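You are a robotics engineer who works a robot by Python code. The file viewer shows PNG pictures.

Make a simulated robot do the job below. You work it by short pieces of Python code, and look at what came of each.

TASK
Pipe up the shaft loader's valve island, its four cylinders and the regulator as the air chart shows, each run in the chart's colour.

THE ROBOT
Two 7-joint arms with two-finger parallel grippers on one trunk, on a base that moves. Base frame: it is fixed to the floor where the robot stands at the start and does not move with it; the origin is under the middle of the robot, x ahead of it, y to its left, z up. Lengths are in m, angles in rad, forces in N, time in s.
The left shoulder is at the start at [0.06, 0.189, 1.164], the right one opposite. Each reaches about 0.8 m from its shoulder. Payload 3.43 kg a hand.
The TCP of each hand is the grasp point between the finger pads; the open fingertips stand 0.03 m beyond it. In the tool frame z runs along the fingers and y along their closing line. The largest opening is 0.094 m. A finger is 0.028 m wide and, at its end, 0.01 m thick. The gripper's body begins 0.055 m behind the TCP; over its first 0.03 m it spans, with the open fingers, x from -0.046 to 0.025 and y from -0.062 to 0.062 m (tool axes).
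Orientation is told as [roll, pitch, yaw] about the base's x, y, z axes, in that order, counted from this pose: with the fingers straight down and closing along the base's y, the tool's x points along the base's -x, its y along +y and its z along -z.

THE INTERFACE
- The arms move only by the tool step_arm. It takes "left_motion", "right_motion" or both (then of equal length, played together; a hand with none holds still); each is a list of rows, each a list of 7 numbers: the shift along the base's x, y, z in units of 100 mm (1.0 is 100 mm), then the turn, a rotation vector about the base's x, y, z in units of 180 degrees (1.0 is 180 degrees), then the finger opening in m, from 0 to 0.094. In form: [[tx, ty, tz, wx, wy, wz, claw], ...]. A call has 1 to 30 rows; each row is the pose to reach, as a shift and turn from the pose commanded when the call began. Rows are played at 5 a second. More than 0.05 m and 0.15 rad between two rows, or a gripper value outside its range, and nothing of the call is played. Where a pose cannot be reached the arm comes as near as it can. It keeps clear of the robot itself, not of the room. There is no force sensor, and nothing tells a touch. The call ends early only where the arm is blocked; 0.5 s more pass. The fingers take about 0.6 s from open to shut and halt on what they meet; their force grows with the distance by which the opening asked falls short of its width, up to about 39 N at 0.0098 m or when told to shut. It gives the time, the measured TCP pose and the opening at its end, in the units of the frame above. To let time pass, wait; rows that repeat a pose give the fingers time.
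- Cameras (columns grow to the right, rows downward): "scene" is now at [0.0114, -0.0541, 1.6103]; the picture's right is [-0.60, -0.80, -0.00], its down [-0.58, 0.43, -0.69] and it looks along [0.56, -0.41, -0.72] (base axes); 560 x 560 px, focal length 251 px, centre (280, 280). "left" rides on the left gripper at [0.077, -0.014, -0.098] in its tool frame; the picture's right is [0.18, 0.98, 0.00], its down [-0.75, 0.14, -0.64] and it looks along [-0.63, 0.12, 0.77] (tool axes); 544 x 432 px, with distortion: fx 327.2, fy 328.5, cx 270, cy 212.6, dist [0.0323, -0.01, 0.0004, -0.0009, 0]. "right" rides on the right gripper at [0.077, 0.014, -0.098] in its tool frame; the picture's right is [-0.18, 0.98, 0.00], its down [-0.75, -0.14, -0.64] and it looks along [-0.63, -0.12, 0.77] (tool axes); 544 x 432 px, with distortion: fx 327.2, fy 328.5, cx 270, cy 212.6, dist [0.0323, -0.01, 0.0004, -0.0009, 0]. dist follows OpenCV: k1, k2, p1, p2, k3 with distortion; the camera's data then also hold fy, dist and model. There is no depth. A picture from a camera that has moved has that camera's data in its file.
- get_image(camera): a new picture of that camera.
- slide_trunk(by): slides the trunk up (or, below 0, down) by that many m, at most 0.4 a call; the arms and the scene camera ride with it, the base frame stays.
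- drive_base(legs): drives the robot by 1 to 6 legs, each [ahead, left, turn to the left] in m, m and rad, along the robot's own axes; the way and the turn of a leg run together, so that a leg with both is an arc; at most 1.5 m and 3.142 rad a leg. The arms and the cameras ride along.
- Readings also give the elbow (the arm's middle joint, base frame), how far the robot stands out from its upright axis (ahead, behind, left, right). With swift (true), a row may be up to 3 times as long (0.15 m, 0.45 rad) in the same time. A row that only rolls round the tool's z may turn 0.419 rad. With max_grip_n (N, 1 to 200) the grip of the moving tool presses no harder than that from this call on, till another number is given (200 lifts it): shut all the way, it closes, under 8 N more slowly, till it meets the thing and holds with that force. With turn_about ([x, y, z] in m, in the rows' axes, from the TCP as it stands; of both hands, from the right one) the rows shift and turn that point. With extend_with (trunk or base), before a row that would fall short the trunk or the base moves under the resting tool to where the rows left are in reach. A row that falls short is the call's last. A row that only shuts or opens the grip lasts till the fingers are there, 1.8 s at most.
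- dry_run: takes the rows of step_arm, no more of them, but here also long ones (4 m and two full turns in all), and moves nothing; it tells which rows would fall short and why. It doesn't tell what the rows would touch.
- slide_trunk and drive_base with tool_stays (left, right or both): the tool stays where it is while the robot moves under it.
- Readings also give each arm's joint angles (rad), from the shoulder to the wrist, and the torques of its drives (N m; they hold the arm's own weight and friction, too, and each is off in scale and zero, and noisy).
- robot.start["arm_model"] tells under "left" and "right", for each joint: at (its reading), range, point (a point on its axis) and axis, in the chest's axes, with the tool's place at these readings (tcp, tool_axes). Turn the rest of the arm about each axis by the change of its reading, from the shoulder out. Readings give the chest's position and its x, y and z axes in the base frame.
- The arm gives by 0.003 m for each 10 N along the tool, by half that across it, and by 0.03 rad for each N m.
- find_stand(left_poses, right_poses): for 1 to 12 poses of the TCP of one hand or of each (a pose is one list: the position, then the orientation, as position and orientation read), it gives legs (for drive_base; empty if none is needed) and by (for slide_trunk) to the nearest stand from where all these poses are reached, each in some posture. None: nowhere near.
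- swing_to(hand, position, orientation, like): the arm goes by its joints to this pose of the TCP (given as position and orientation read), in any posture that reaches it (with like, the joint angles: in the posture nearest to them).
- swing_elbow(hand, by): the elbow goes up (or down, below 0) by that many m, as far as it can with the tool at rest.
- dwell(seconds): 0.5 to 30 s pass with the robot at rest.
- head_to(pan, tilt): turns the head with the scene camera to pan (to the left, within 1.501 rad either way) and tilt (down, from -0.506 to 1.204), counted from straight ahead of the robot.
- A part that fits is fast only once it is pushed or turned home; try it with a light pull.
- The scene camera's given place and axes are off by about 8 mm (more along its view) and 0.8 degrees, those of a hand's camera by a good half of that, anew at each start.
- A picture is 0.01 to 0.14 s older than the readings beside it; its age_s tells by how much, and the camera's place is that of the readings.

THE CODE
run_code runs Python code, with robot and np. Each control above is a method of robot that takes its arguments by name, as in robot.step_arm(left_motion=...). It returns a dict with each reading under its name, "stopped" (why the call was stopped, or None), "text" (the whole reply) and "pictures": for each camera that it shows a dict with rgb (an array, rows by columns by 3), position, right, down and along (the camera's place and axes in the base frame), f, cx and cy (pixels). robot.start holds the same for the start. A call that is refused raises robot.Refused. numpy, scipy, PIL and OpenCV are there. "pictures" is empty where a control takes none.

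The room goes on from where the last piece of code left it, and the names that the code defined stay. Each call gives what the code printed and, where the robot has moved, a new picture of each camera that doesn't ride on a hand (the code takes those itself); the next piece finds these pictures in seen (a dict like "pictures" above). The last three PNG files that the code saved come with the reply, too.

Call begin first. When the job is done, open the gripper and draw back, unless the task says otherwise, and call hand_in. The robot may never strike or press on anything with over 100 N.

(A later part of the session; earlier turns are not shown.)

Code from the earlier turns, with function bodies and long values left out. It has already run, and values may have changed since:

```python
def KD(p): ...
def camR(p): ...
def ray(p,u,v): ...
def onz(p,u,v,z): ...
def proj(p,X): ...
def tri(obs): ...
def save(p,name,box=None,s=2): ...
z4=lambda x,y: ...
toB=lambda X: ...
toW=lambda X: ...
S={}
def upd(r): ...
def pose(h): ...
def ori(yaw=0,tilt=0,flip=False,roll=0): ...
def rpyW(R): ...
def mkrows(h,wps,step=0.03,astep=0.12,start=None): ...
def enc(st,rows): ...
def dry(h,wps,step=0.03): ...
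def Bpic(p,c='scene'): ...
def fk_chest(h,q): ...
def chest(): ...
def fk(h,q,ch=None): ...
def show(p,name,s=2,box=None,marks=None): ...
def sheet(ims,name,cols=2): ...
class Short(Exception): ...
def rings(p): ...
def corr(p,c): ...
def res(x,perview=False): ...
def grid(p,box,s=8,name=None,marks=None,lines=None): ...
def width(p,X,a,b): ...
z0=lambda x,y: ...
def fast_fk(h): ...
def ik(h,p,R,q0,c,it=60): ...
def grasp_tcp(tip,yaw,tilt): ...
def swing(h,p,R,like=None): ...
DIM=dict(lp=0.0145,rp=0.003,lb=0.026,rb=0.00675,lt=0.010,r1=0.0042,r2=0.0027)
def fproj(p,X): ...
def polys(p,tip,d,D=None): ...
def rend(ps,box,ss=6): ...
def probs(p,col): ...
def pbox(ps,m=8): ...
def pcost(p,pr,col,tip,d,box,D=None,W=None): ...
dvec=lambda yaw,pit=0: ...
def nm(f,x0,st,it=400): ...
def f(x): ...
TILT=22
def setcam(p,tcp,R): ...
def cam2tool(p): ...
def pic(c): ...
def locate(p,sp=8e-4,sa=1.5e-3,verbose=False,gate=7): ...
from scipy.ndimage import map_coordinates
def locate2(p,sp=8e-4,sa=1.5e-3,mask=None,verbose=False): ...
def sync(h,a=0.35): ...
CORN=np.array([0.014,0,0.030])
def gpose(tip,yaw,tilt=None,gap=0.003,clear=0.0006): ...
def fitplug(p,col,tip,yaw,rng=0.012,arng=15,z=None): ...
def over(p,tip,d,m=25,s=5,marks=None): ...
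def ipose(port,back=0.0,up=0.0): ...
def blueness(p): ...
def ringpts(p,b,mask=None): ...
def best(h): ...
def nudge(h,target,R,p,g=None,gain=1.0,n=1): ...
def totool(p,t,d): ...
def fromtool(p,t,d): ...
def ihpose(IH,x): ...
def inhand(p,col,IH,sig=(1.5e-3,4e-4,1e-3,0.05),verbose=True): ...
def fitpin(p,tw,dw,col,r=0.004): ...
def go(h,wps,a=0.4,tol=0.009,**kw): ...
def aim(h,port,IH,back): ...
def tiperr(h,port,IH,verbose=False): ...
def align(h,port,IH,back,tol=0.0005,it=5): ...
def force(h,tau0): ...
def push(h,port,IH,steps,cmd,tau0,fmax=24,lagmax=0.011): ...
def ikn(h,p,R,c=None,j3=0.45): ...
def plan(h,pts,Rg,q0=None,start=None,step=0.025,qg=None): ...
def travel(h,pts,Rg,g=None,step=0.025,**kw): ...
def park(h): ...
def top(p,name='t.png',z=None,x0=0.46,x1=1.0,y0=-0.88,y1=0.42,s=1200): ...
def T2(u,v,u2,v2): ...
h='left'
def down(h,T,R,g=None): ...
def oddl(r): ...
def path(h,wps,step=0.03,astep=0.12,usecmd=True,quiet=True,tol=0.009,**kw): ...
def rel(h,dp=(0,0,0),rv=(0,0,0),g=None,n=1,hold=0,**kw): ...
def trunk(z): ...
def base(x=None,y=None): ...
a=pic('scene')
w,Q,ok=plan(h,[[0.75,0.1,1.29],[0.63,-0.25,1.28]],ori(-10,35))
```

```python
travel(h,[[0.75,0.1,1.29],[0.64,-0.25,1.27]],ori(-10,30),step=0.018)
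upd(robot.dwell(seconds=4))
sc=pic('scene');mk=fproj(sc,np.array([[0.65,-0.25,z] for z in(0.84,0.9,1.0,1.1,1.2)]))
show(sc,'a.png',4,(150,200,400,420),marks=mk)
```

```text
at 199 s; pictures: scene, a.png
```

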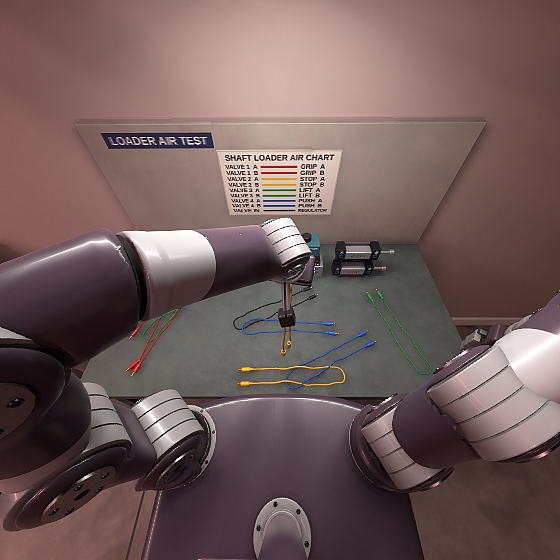

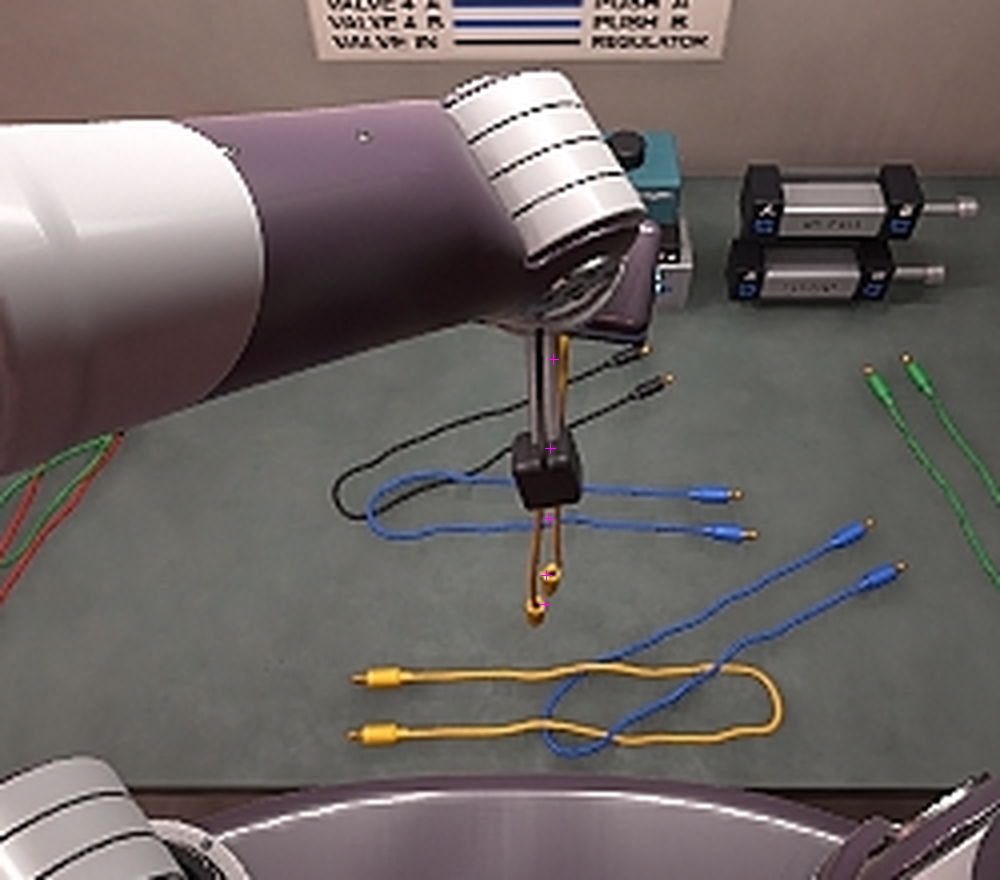

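```python
w=[([0.645,-0.28,1.25],ori(-10,28))]
for ph in np.radians([12,24,36,48,60,72,84]):
    w.append(([0.65,-0.28+0.365*np.sin(ph),0.86+0.375*np.cos(ph)],ori(-5,28*max(0,1-ph/1.1)-4*ph/1.47)))
q=np.array(S['left_joint angles'])
for p_,R_ in w: q,ok=ik(h,np.array(p_),R_,q,chest()[0]);print(np.round(p_,3),q,ok)
t_=dry(h,w);print(t_)
if 'every' in t_:
    go(h,w,step=0.015);print(pose(h)[0]);rel(h,g=0.03);rel(h,(0,0,0.08),n=4);park(h);top(pic('scene'))
```

```text
[ 0.645 -0.28   1.25 ] [-0.832  -0.1231  0.2942  1.9296 -0.4632  0.6979  0.9636] True
[ 0.65  -0.204  1.227] [-0.599  -0.1878  0.3018  2.0511 -0.3054  0.6602  0.7237] True
[ 0.65  -0.132  1.203] [-0.3202 -0.2038  0.307   2.134  -0.1104  0.6329  0.3129] True
[ 0.65  -0.065  1.163] [-0.0583 -0.1336  0.3515  2.1501  0.0074  0.5947 -0.0348] True
[ 0.65  -0.009  1.111] [ 0.1401  0.0164  0.419   2.0986  0.0313  0.5331 -0.2536] True
[0.65  0.036 1.048] [ 0.2674  0.2253  0.4867  1.9845 -0.0238  0.4698 -0.3329] True
[0.65  0.067 0.976] [ 0.3517  0.4368  0.5601  1.8584 -0.0806  0.3415 -0.362 ] True
[0.65  0.083 0.899] [ 0.3938  0.664   0.6227  1.6975 -0.1546  0.2217 -0.3289] True
every row is in reach
[0.6513 0.0823 0.9   ]
at 216 s; pictures: scene, t.png
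```

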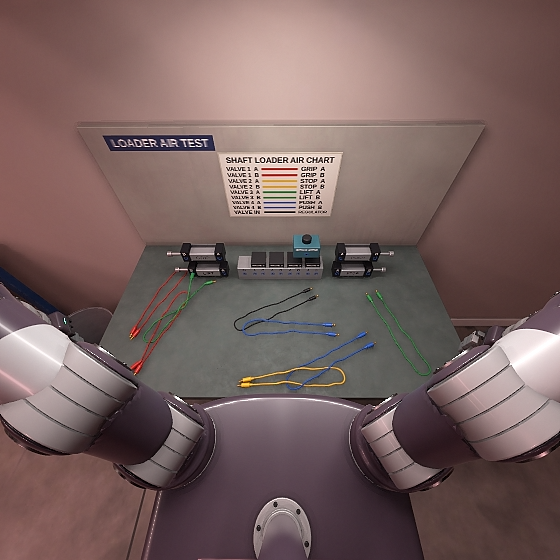

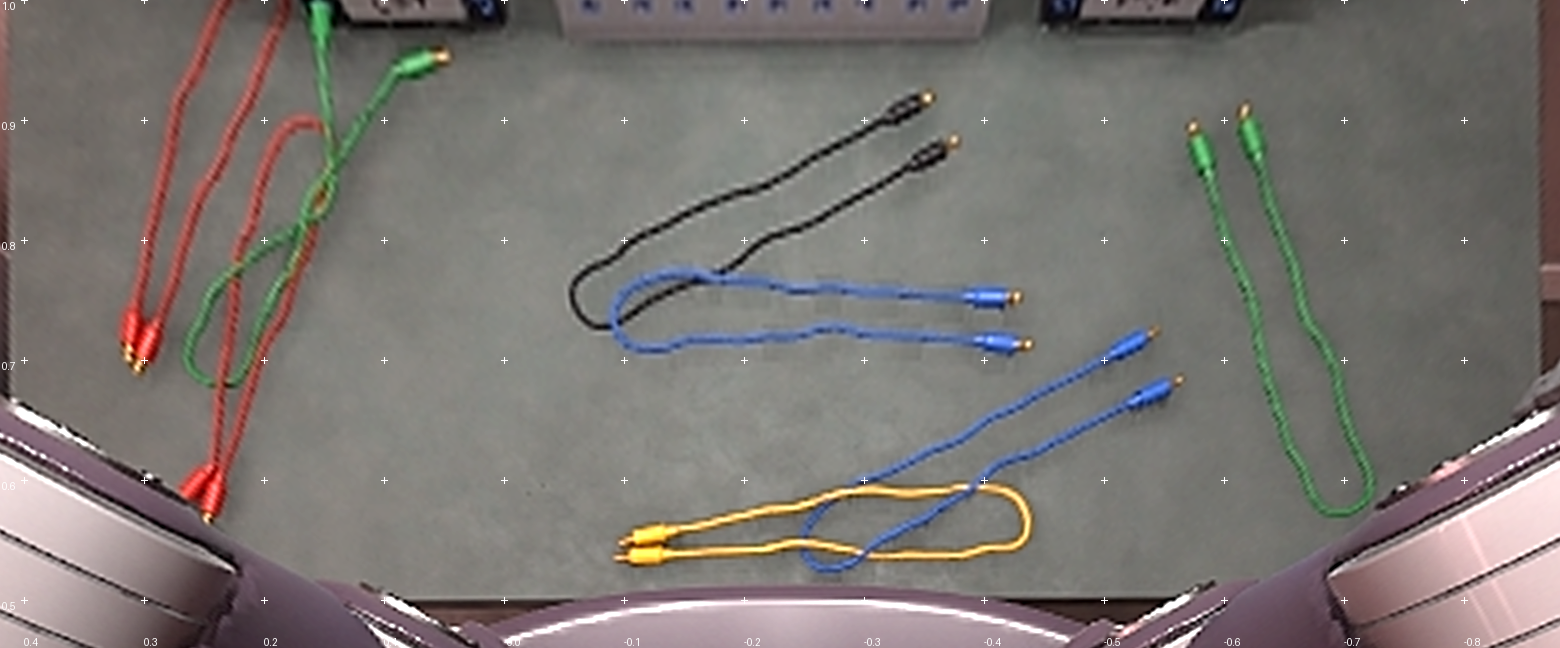

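```python
a=pic('left');upd(robot.head_to(pan=0.9,tilt=1.1));b=pic('scene')
sheet([show(a,None,1.5),show(b,None,1.5)],'a.png')
```

```text
at 218 s; pictures: scene, a.png
```

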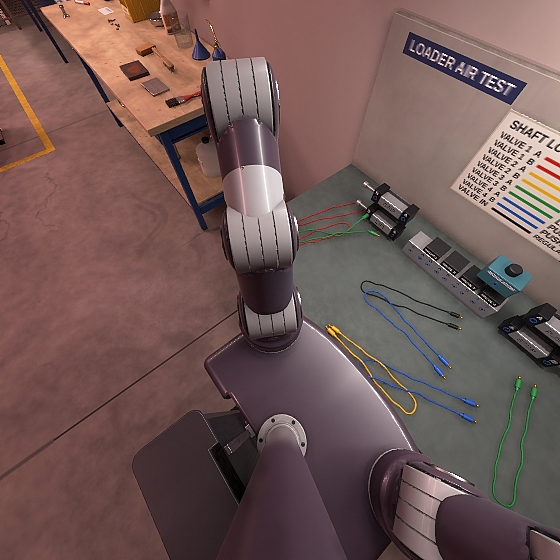

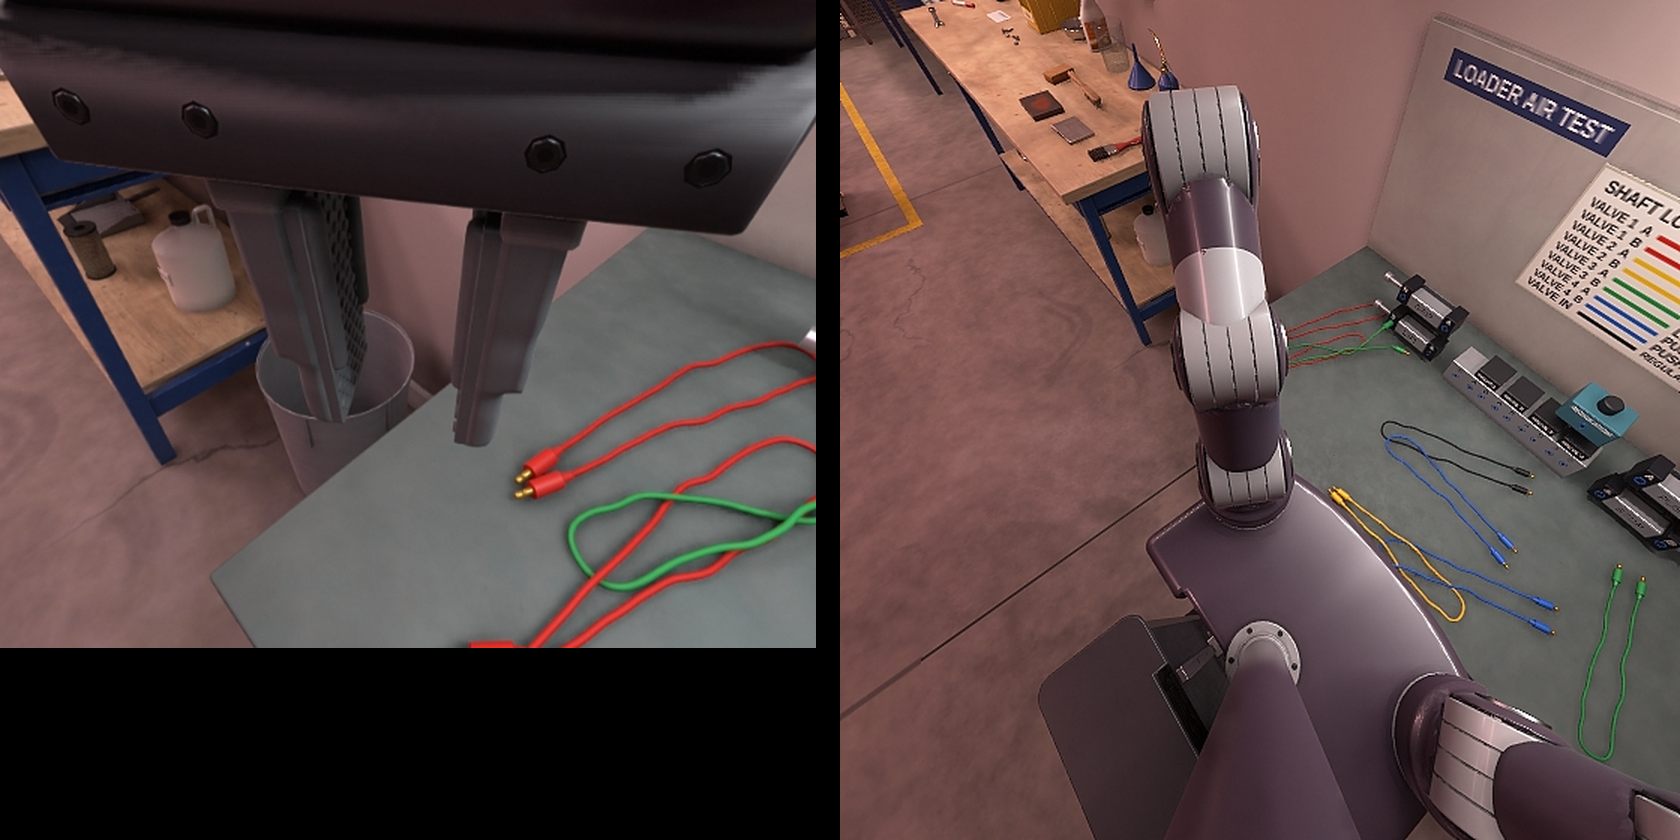

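```python
travel('right',[[0.62,-0.55,1.08]],ori(95,20),g=0.094)
a=pic('right');show(a,'a.png',2.5)
upd(robot.head_to(pan=0,tilt=0.9))
```

```text
at 225 s; pictures: scene, a.png
```

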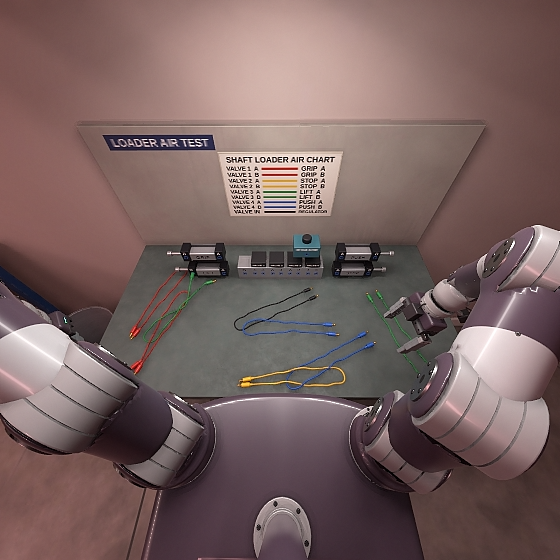

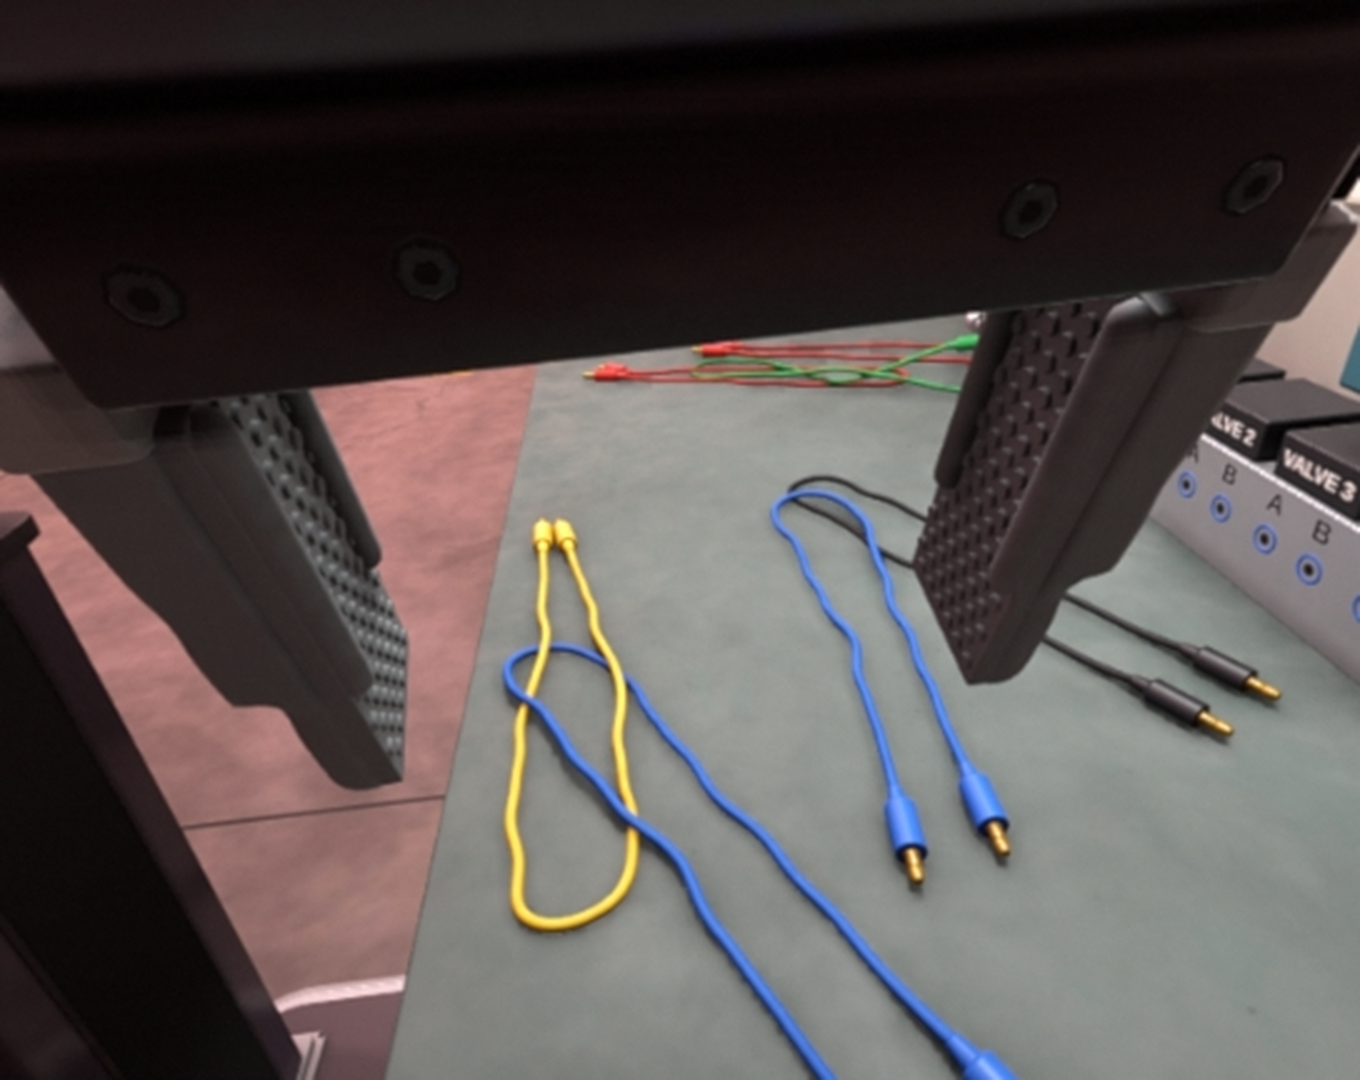

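```python
travel('right',[[0.55,-0.66,1.05],[0.46,-0.68,1.0]],ori(100,-5),g=0.094)
a=pic('right')
travel('left',[[0.46,0.27,1.0]],ori(-100,-5),g=0.094)
b=pic('left');sheet([show(a,None,1.6),show(b,None,1.6)],'a.png')
```

```text
at 234 s; pictures: scene, a.png
```

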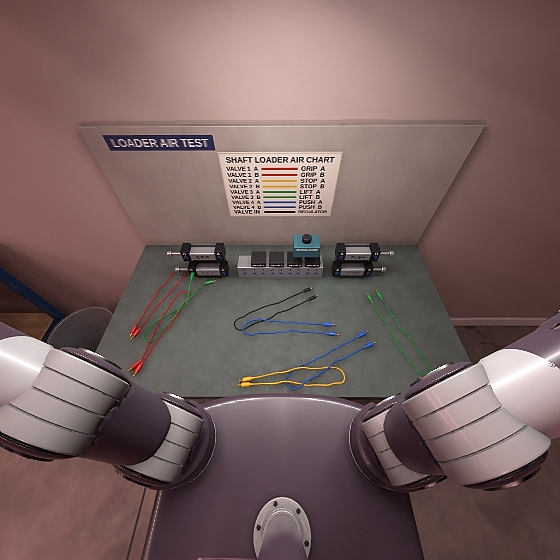

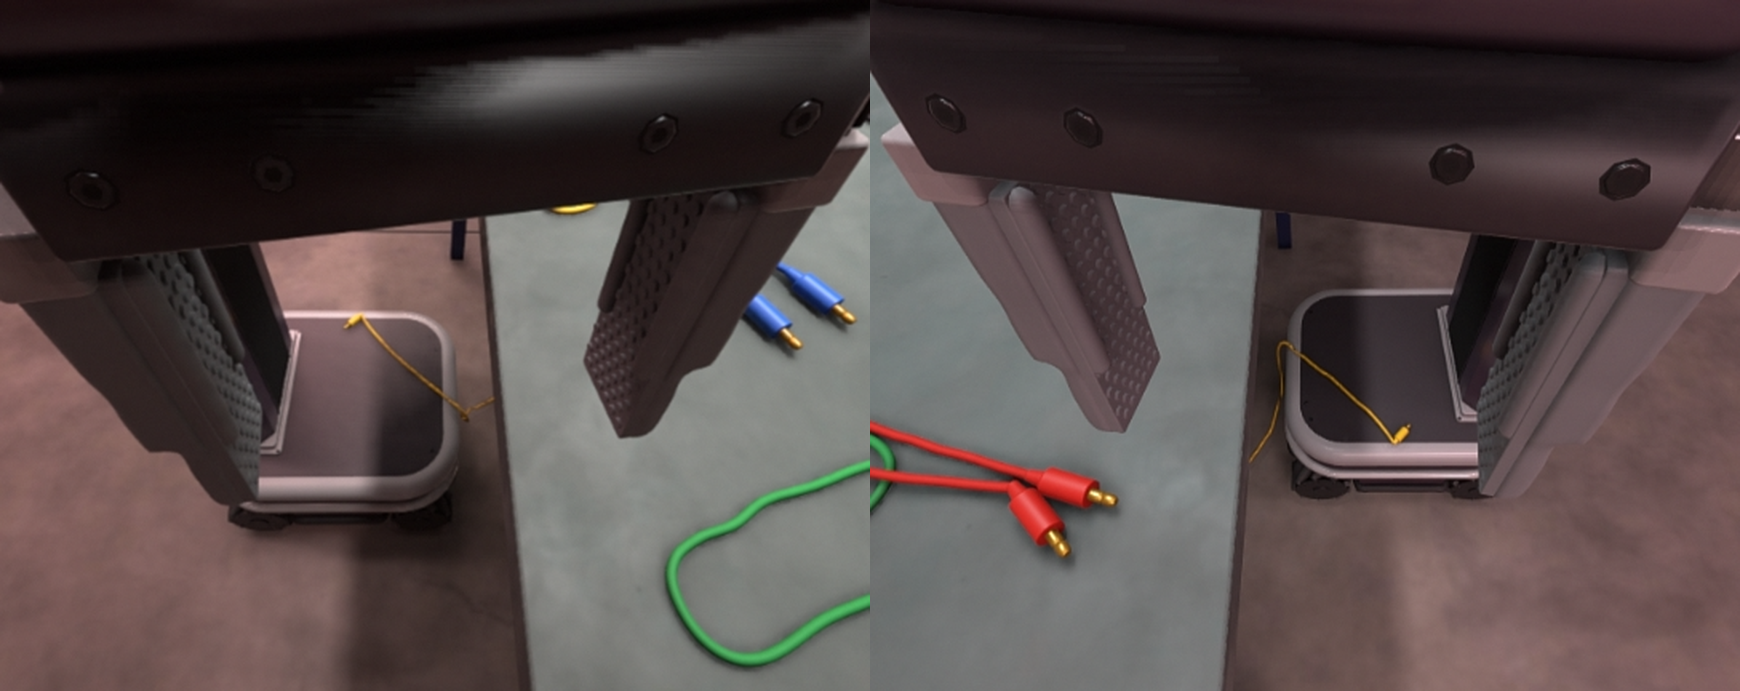

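```python
print(tri([(a,543-358/1.6,431-318/1.6),(b,543-(1397-870)/1.6,431-440/1.6)]))
print(tri([(a,543-465/1.6,431-413/1.6),(b,543-(1283-870)/1.6,431-343/1.6)]))
print(onz(b,543-(1250-870)/1.6,431-461/1.6,0.003))
travel('left',[[0.36,0.36,1.08]],ori(60,10))
travel('left',[[0.25,0.36,1.12]],ori(175,25));print(S['left_joint angles'])
c=pic('left');show(c,'a.png',2)
```

```text
(array([ 0.317 , -0.066 ,  0.2461]), [array([0.4, 0. ]), array([ 0.5, -0. ])])
(array([ 0.5291, -0.2847,  0.2394]), [array([ 1.3, -0. ]), array([1.1, 0.1])])
[ 0.6073 -0.1319  0.003 ]
[1.614, 0.33, 0.44, 1.611, -0.618, 0.803, 1.88]
at 244 s; pictures: scene, a.png
```

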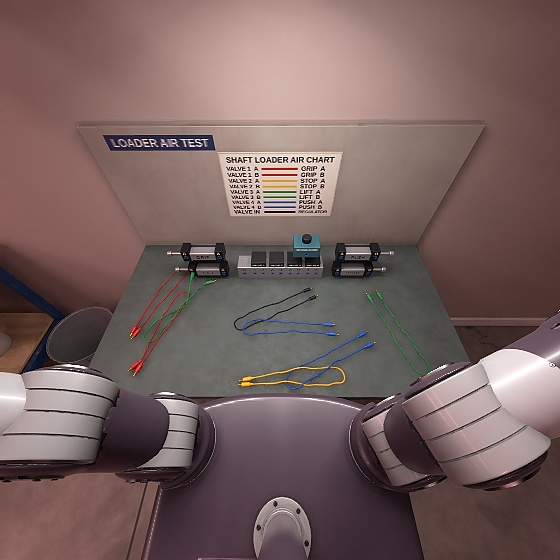

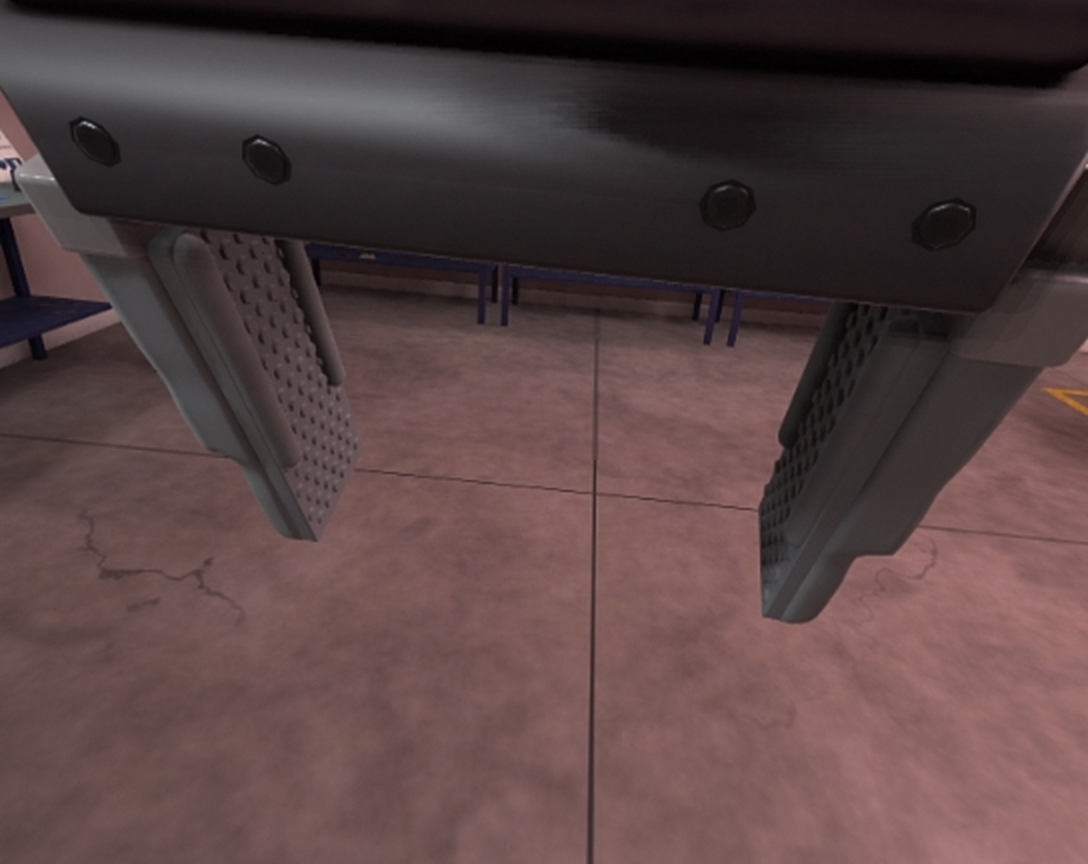

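```python
travel('left',[[0.40,0.34,1.08],[0.50,0.25,1.05]],ori(30,0))
travel('right',[[0.50,-0.72,1.05]],ori(-30,0))
base(x=chest()[0][0]-0.45)
upd(robot.head_to(pan=0,tilt=1.2))
travel('left',[[0.08,0.2,0.95]],ori(-70,-5));a=pic('left');show(a,'a.png',2)
```

```text
base [-0.1612 -0.236   1.2366] 0.18 None
at 263 s; pictures: scene, a.png
```

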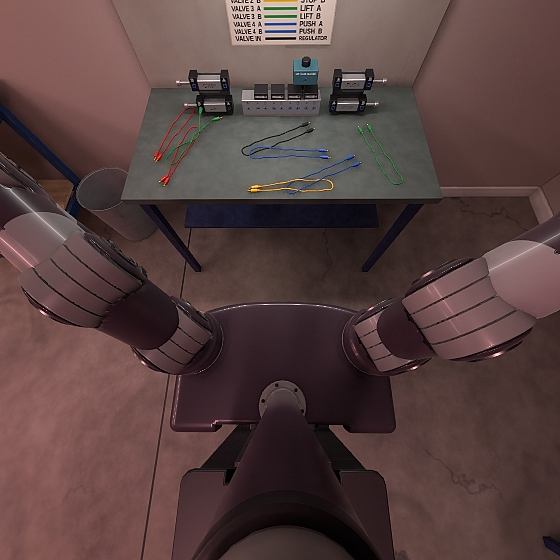

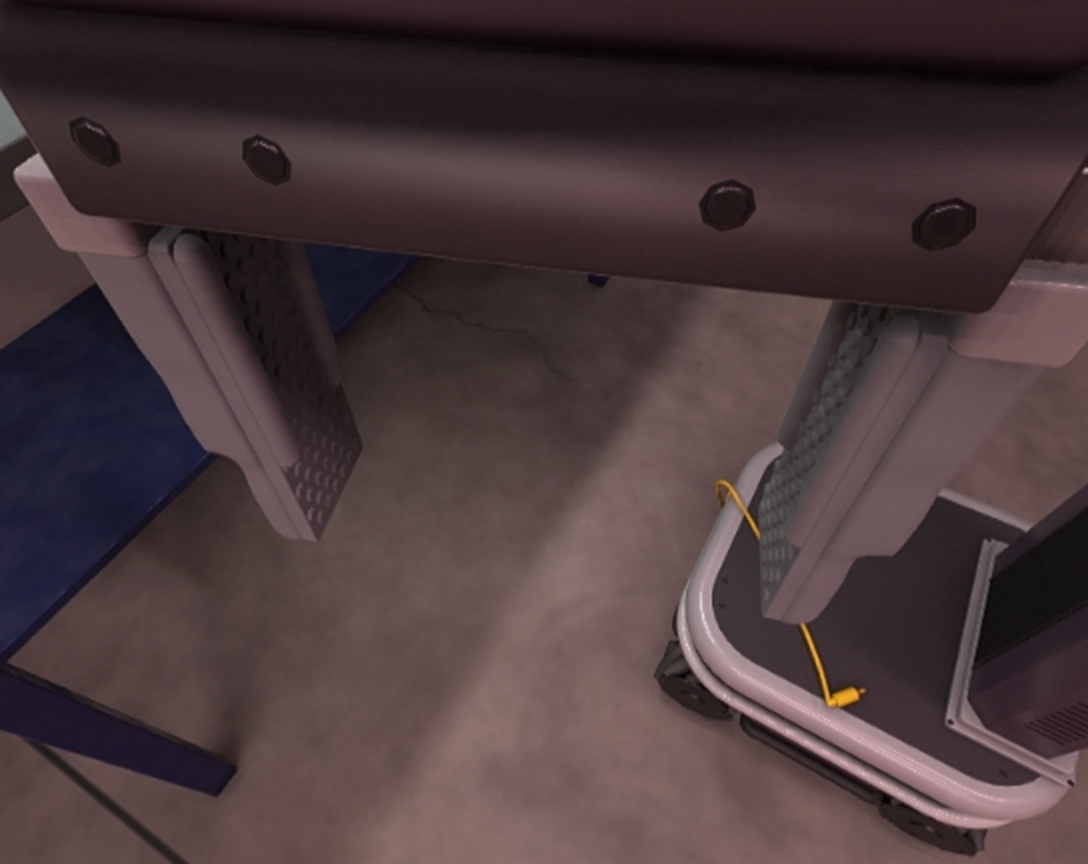

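```python
trunk(0.86);print(chest()[0],pose('left')[0])
T=np.array([0.24,-0.10,0.45]);R=ori(-150,5)
w,Q,ok=plan('left',[[0.25,0.1,0.55],T],R);print(ok,Q[-1]);print(dry('left',w[::2]))
travel('left',[[0.25,0.1,0.55],T],R);a=pic('left');show(a,'a.png',2.5)
```

```text
[-0.1552 -0.2353  0.8633] [0.0826 0.2001 0.5734]
True [-0.1293  1.1115  0.317   1.6564  0.3899  0.1371 -2.877 ]
every row is in reach
at 272 s; pictures: scene, a.png
```

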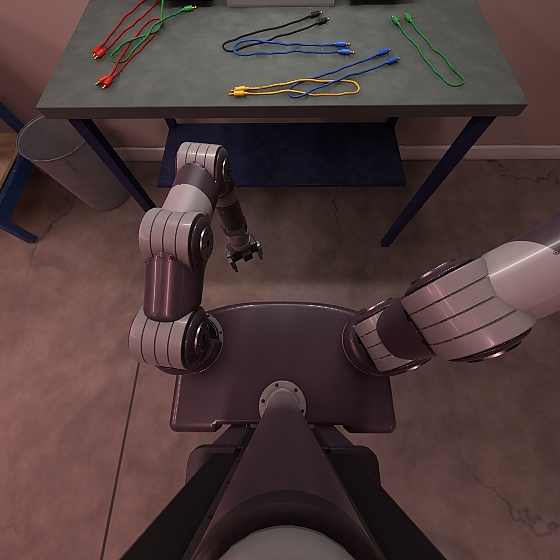

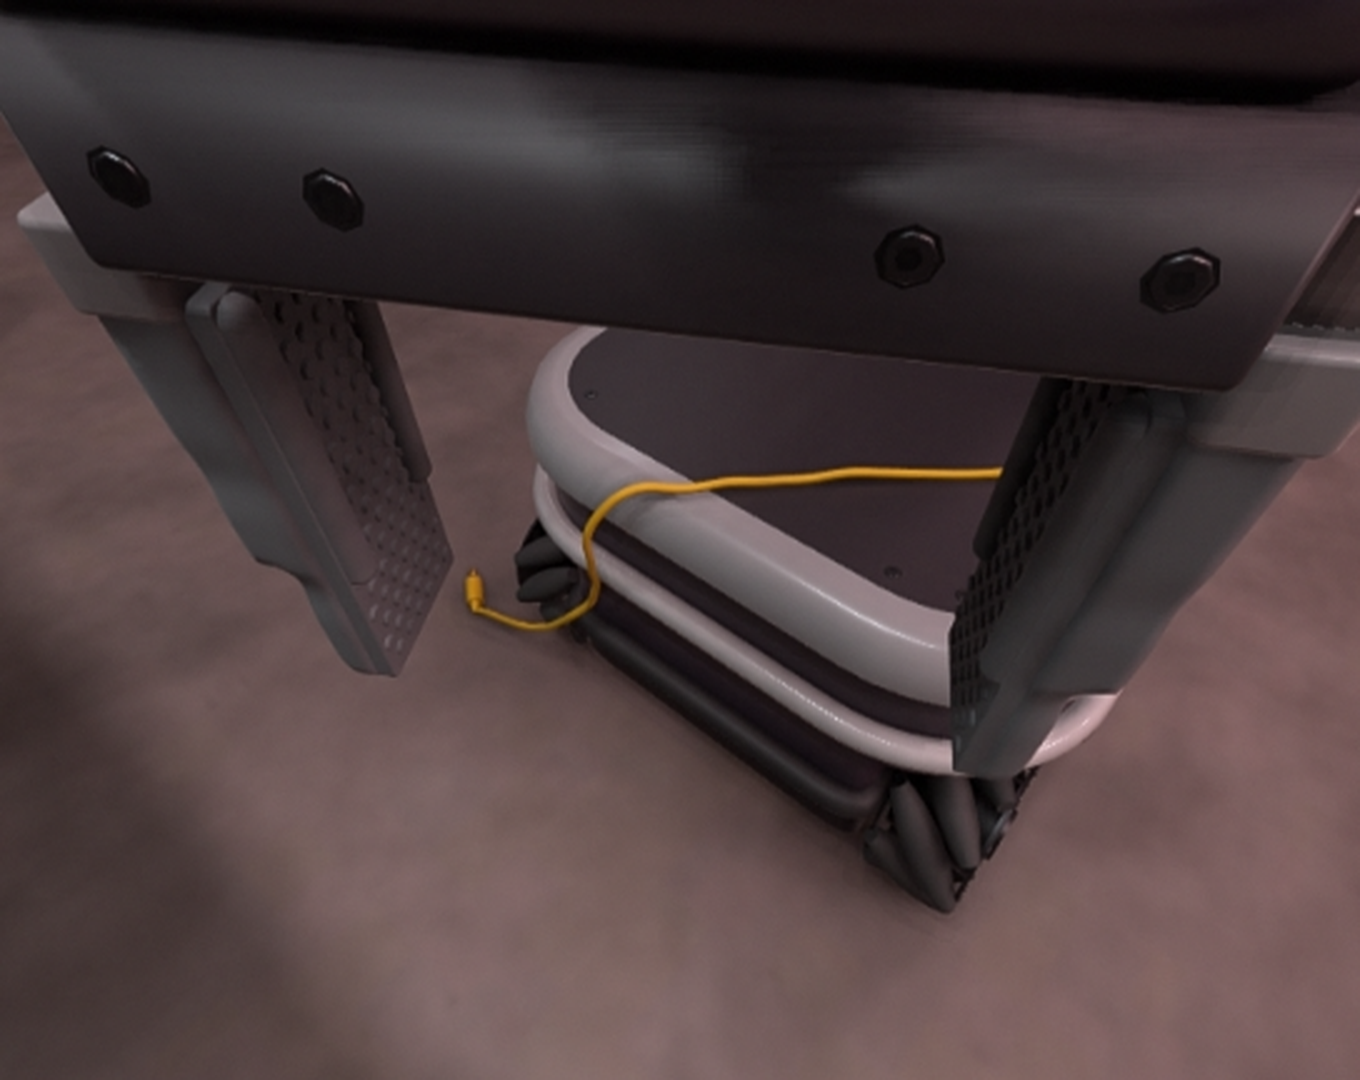

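```python
A=onz(a,543-474/2.5,431-570/2.5,0.007);B=onz(a,543-476/2.5,431-610/2.5,0.007);yw=np.degrees(np.arctan2(*(A-B)[1::-1]));print(A,B,yw,A-chest()[0])
t,y,sc=fitplug(a,'y',A,yw,z=0.0069);print(t,y,sc)
over(a,t,dvec(np.radians(y)),s=8).save('a.png')
def gpose(tip,yaw,tilt=None,gap=0.003,clear=0.0006):
    tilt=TILT if tilt is None else tilt
    R=ori(yaw,tilt);d=dvec(np.radians(yaw))
    c=np.array(tip)-d*(DIM['lp']+gap+0.028*np.cos(np.radians(tilt)));c[2]=tip[2]-0.0069+clear
    return c-R@CORN,R
T,R=gpose(t,y)
for cz in(0.5,0.56,0.62,0.68):
  for hh in('left','right'): print(cz,hh,*ikn(hh,T,R,np.r_[chest()[0][:2],cz]))
```

```text
[ 0.0424 -0.5039  0.007 ] [ 0.0711 -0.4662  0.007 ] -127.19419450859746 [ 0.1997 -0.2683 -0.855 ]
[ 0.0445 -0.5065  0.0069] -122.94996744787508 0.9917193414076898
0.5 left [-1.0512  1.2057  0.807   0.7194  1.0022  0.4063 -2.0262] True
0.5 right [-0.0536  0.6588  1.6581  0.8238 -0.8072  0.394   3.002 ] False
0.56 left [-1.0512  1.4992  0.6675  0.5375  0.9498  0.4217 -1.9689] True
0.56 right [-0.0634  0.9973  1.6581  0.4589 -0.7998  0.4095  3.002 ] False
0.62 left [-1.0513  1.9111  0.3332  0.3786  0.8186  0.4736 -1.8234] True
0.62 right [-0.0787  1.3633  1.5773  0.128  -0.7867  0.4318  2.9998] True
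0.68 left [-1.0516  2.5319 -0.3293  0.2476  0.5221  0.5841 -1.5022] False
0.68 right [-0.079   1.7468  1.2146  0.0982 -0.7728  0.4381  2.9849] True
at 272 s; pictures: a.png
```

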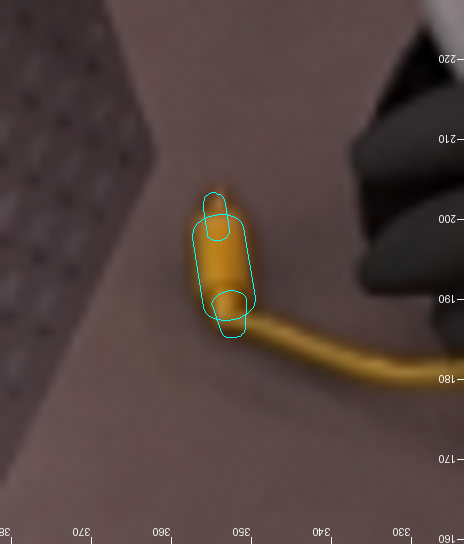

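```python
travel('left',[[0.27,-0.2,0.55]],ori(-140,5))
trunk(0.62);print(chest()[0],pose('left')[0],pose('right')[0])
travel('left',[[0.22,-0.28,0.22]],ori(-130,10));b=pic('left');print(S['left_joint angles'])
travel('left',[[0.17,-0.12,0.32]],ori(-100,0));c=pic('left');print(S['left_joint angles'])
sheet([grid(b,(100,0,460,300),2),grid(c,(100,0,460,300),2),grid(a,(100,0,460,300),2)],'a.png',3)
```

```text
[-0.1564 -0.237   0.6212] [ 0.2702 -0.2017  0.3077] [ 0.0486 -0.7218  0.4305]
[-0.55, 1.131, 0.279, 1.518, 0.623, 0.29, -2.328]
  wrist: [-0.271, 0.546, 0.574, 2.014, 0.583, 0.005, -2.063] planned min j6 -0.0
[-0.271, 0.546, 0.574, 2.014, 0.583, 0.005, -2.063]
at 283 s; pictures: scene
```

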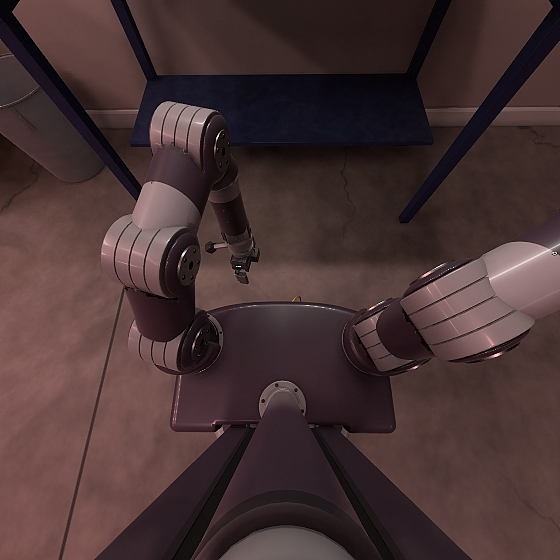

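```python
show(b,'a.png',2);show(c,'b.png',2)
```

```text
at 283 s; pictures: a.png, b.png
```

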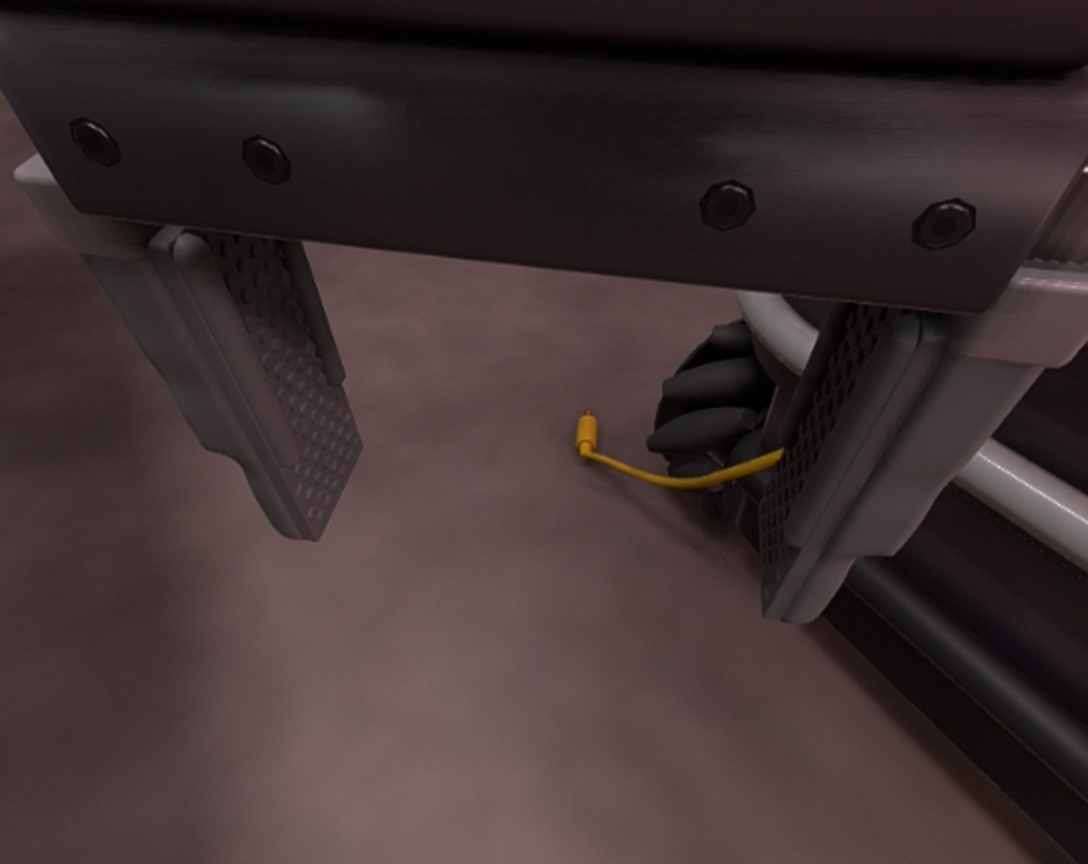

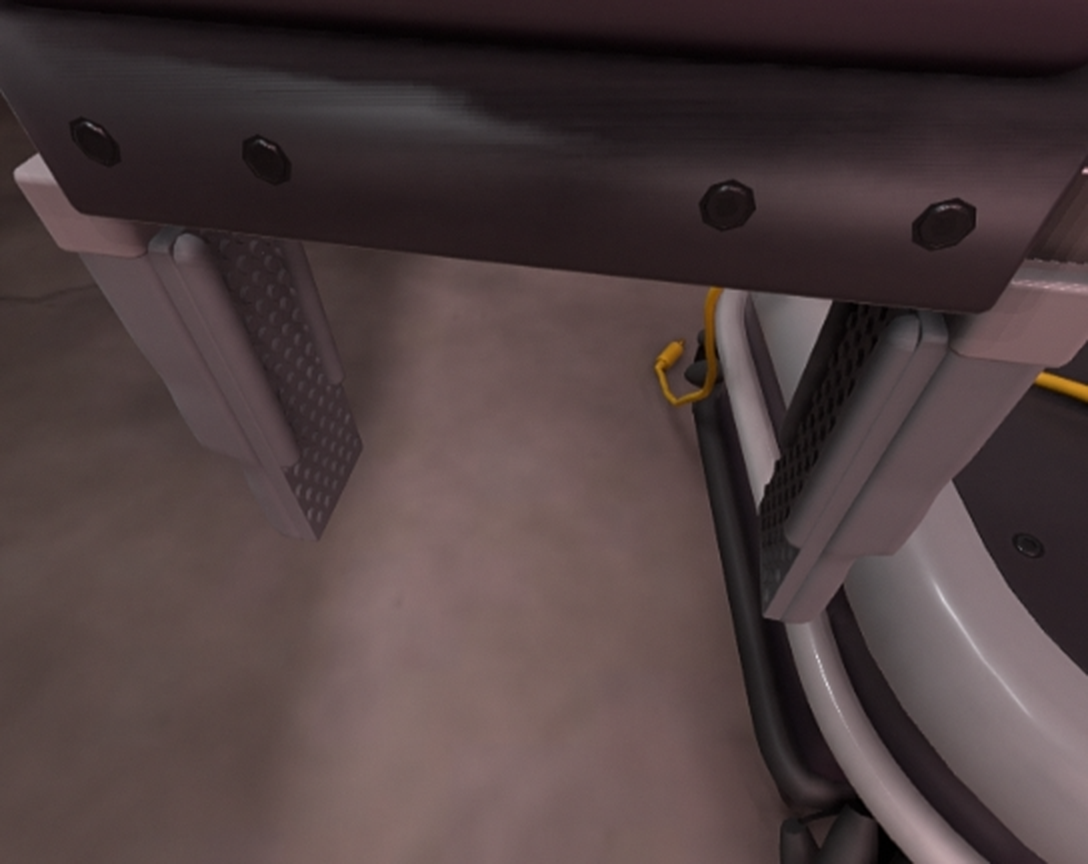

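```python
U=lambda x,y,s:(543.5-x/s,431.5-y/s)
print(tri([(a,*U(474,570,2.5)),(b,*U(589,409,2)),(c,*U(683,340,2))]))
print(tri([(a,*U(478,608,2.5)),(b,*U(586,454,2)),(c,*U(659,367,2))]))
from scipy.ndimage import distance_transform_edt
def dmap(p,col): return distance_transform_edt(probs(p,col)[0]<0.6)
def curve3(p,uvs,others,col,rng=(0.08,0.7)):
    dm=[dmap(o,col) for o in others]
    for uv in uvs:
        o,d=ray(p,*uv);X=o+np.arange(*rng,0.001)[:,None]*d;cost=0
        for oo,m in zip(others,dm):
            w=fproj(oo,X);cost=cost+np.minimum(map_coordinates(m,w[:,::-1].T,order=1,cval=10),10)
        i=cost.argmin();print(np.round(uv),X[i],cost[i].round(1))
curve3(a,[U(x,y,2.5) for x,y in [(505,620),(545,625),(575,613),(593,592),(590,550),(600,515),(630,492),(680,488),(850,472),(960,472)]],[b,c,a_prev] if 0 else [b,c],'y')
```

```text
(array([ 0.0468, -0.5017,  0.0121]), [array([ 0.8, -0.5]), array([-1. , -0.8]), array([-0.6,  0.8])])
(array([ 0.0723, -0.4658,  0.0101]), [array([ 0.9, -0.8]), array([-0.9,  0.6]), array([-0.6, -0. ])])
[342. 184.] [ 0.076  -0.4188  0.0372] 0.0
[326. 182.] [ 0.0763 -0.367   0.0725] 0.0
[314. 186.] [ 0.0794 -0.3274  0.1191] 0.0
[306. 195.] [ 0.1128 -0.2693  0.2103] 10.0
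[308. 212.] [ 0.0966 -0.2872  0.2181] 10.0
[304. 226.] [ 0.2688 -0.0891  0.4833] 20.0
[292. 235.] [ 0.2657 -0.088   0.4848] 20.0
[272. 236.] [ 0.171  -0.1611  0.3828] 11.3
[204. 243.] [ 0.0076 -0.1864  0.2741] 16.6
[160. 243.] [ 0.2472 -0.0636  0.4894] 20.0
at 283 s; pictures: none, as the robot has not moved
```

```python
travel('left',[[0.19,-0.22,0.31]],ori(-140,12));d1=pic('left');print(S['left_joint angles'])
travel('left',[[0.13,-0.18,0.33]],ori(-105,10));d2=pic('left');print(S['left_joint angles'])
show(d1,'a.png',2);show(d2,'b.png',2)
for T,R in [([0.09,-0.29,0.255],ori(-60,0)),([0.09,-0.29,0.24],ori(-60,0)),([0.03,-0.22,0.275],ori(-60,0)),([0.09,-0.29,0.245],ori(-130,20))]:
    print(dry('left',[(np.array(T)+[0,0,0.07],R,0.025),(T,R,0.025)]))
```

```text
[-0.428, 0.602, 0.686, 1.604, 0.517, 0.391, -2.51]
[-0.403, 0.18, 1.066, 1.773, 1.052, 0.194, -2.478]
left hand would fall short: row 2 (row 2: the arm would meet the robot's body; short by 0.026 m and 0.0 rad; no clear posture reaches the last pose from here; it does with the base -0.071 m ahead and 0.071 to the left; it does with the tool turned by [-0.052, 0.524, 0.0] rad about the base axes; with extend_with the robot looks for a place from which the rows are in reach)
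left hand would fall short: row 2 (row 2: the arm would meet the robot's body; short by 0.041 m and 0.0 rad; no clear posture reaches the last pose from here; it does with the base -0.071 m ahead and 0.071 to the left; with extend_with the robot looks for a place from which the rows are in reach)
left hand would fall short: row 1, 2 (row 1: the arm would meet the robot's body; short by 0.035 m and 0.262 rad; no clear posture reaches the last pose from here; it does with the base -0.141 m ahead and 0.141 to the left; with extend_with the robot looks for a place from which the rows are in reach)
left hand would fall short: row 2 (row 2: the arm would meet the robot's body; short by 0.039 m and 0.0 rad; no clear posture reaches the last pose from here; it does with the base -0.071 m ahead and 0.071 to the left; with extend_with the robot looks for a place from which the rows are in reach)
at 286 s; pictures: scene, a.png, b.png
```

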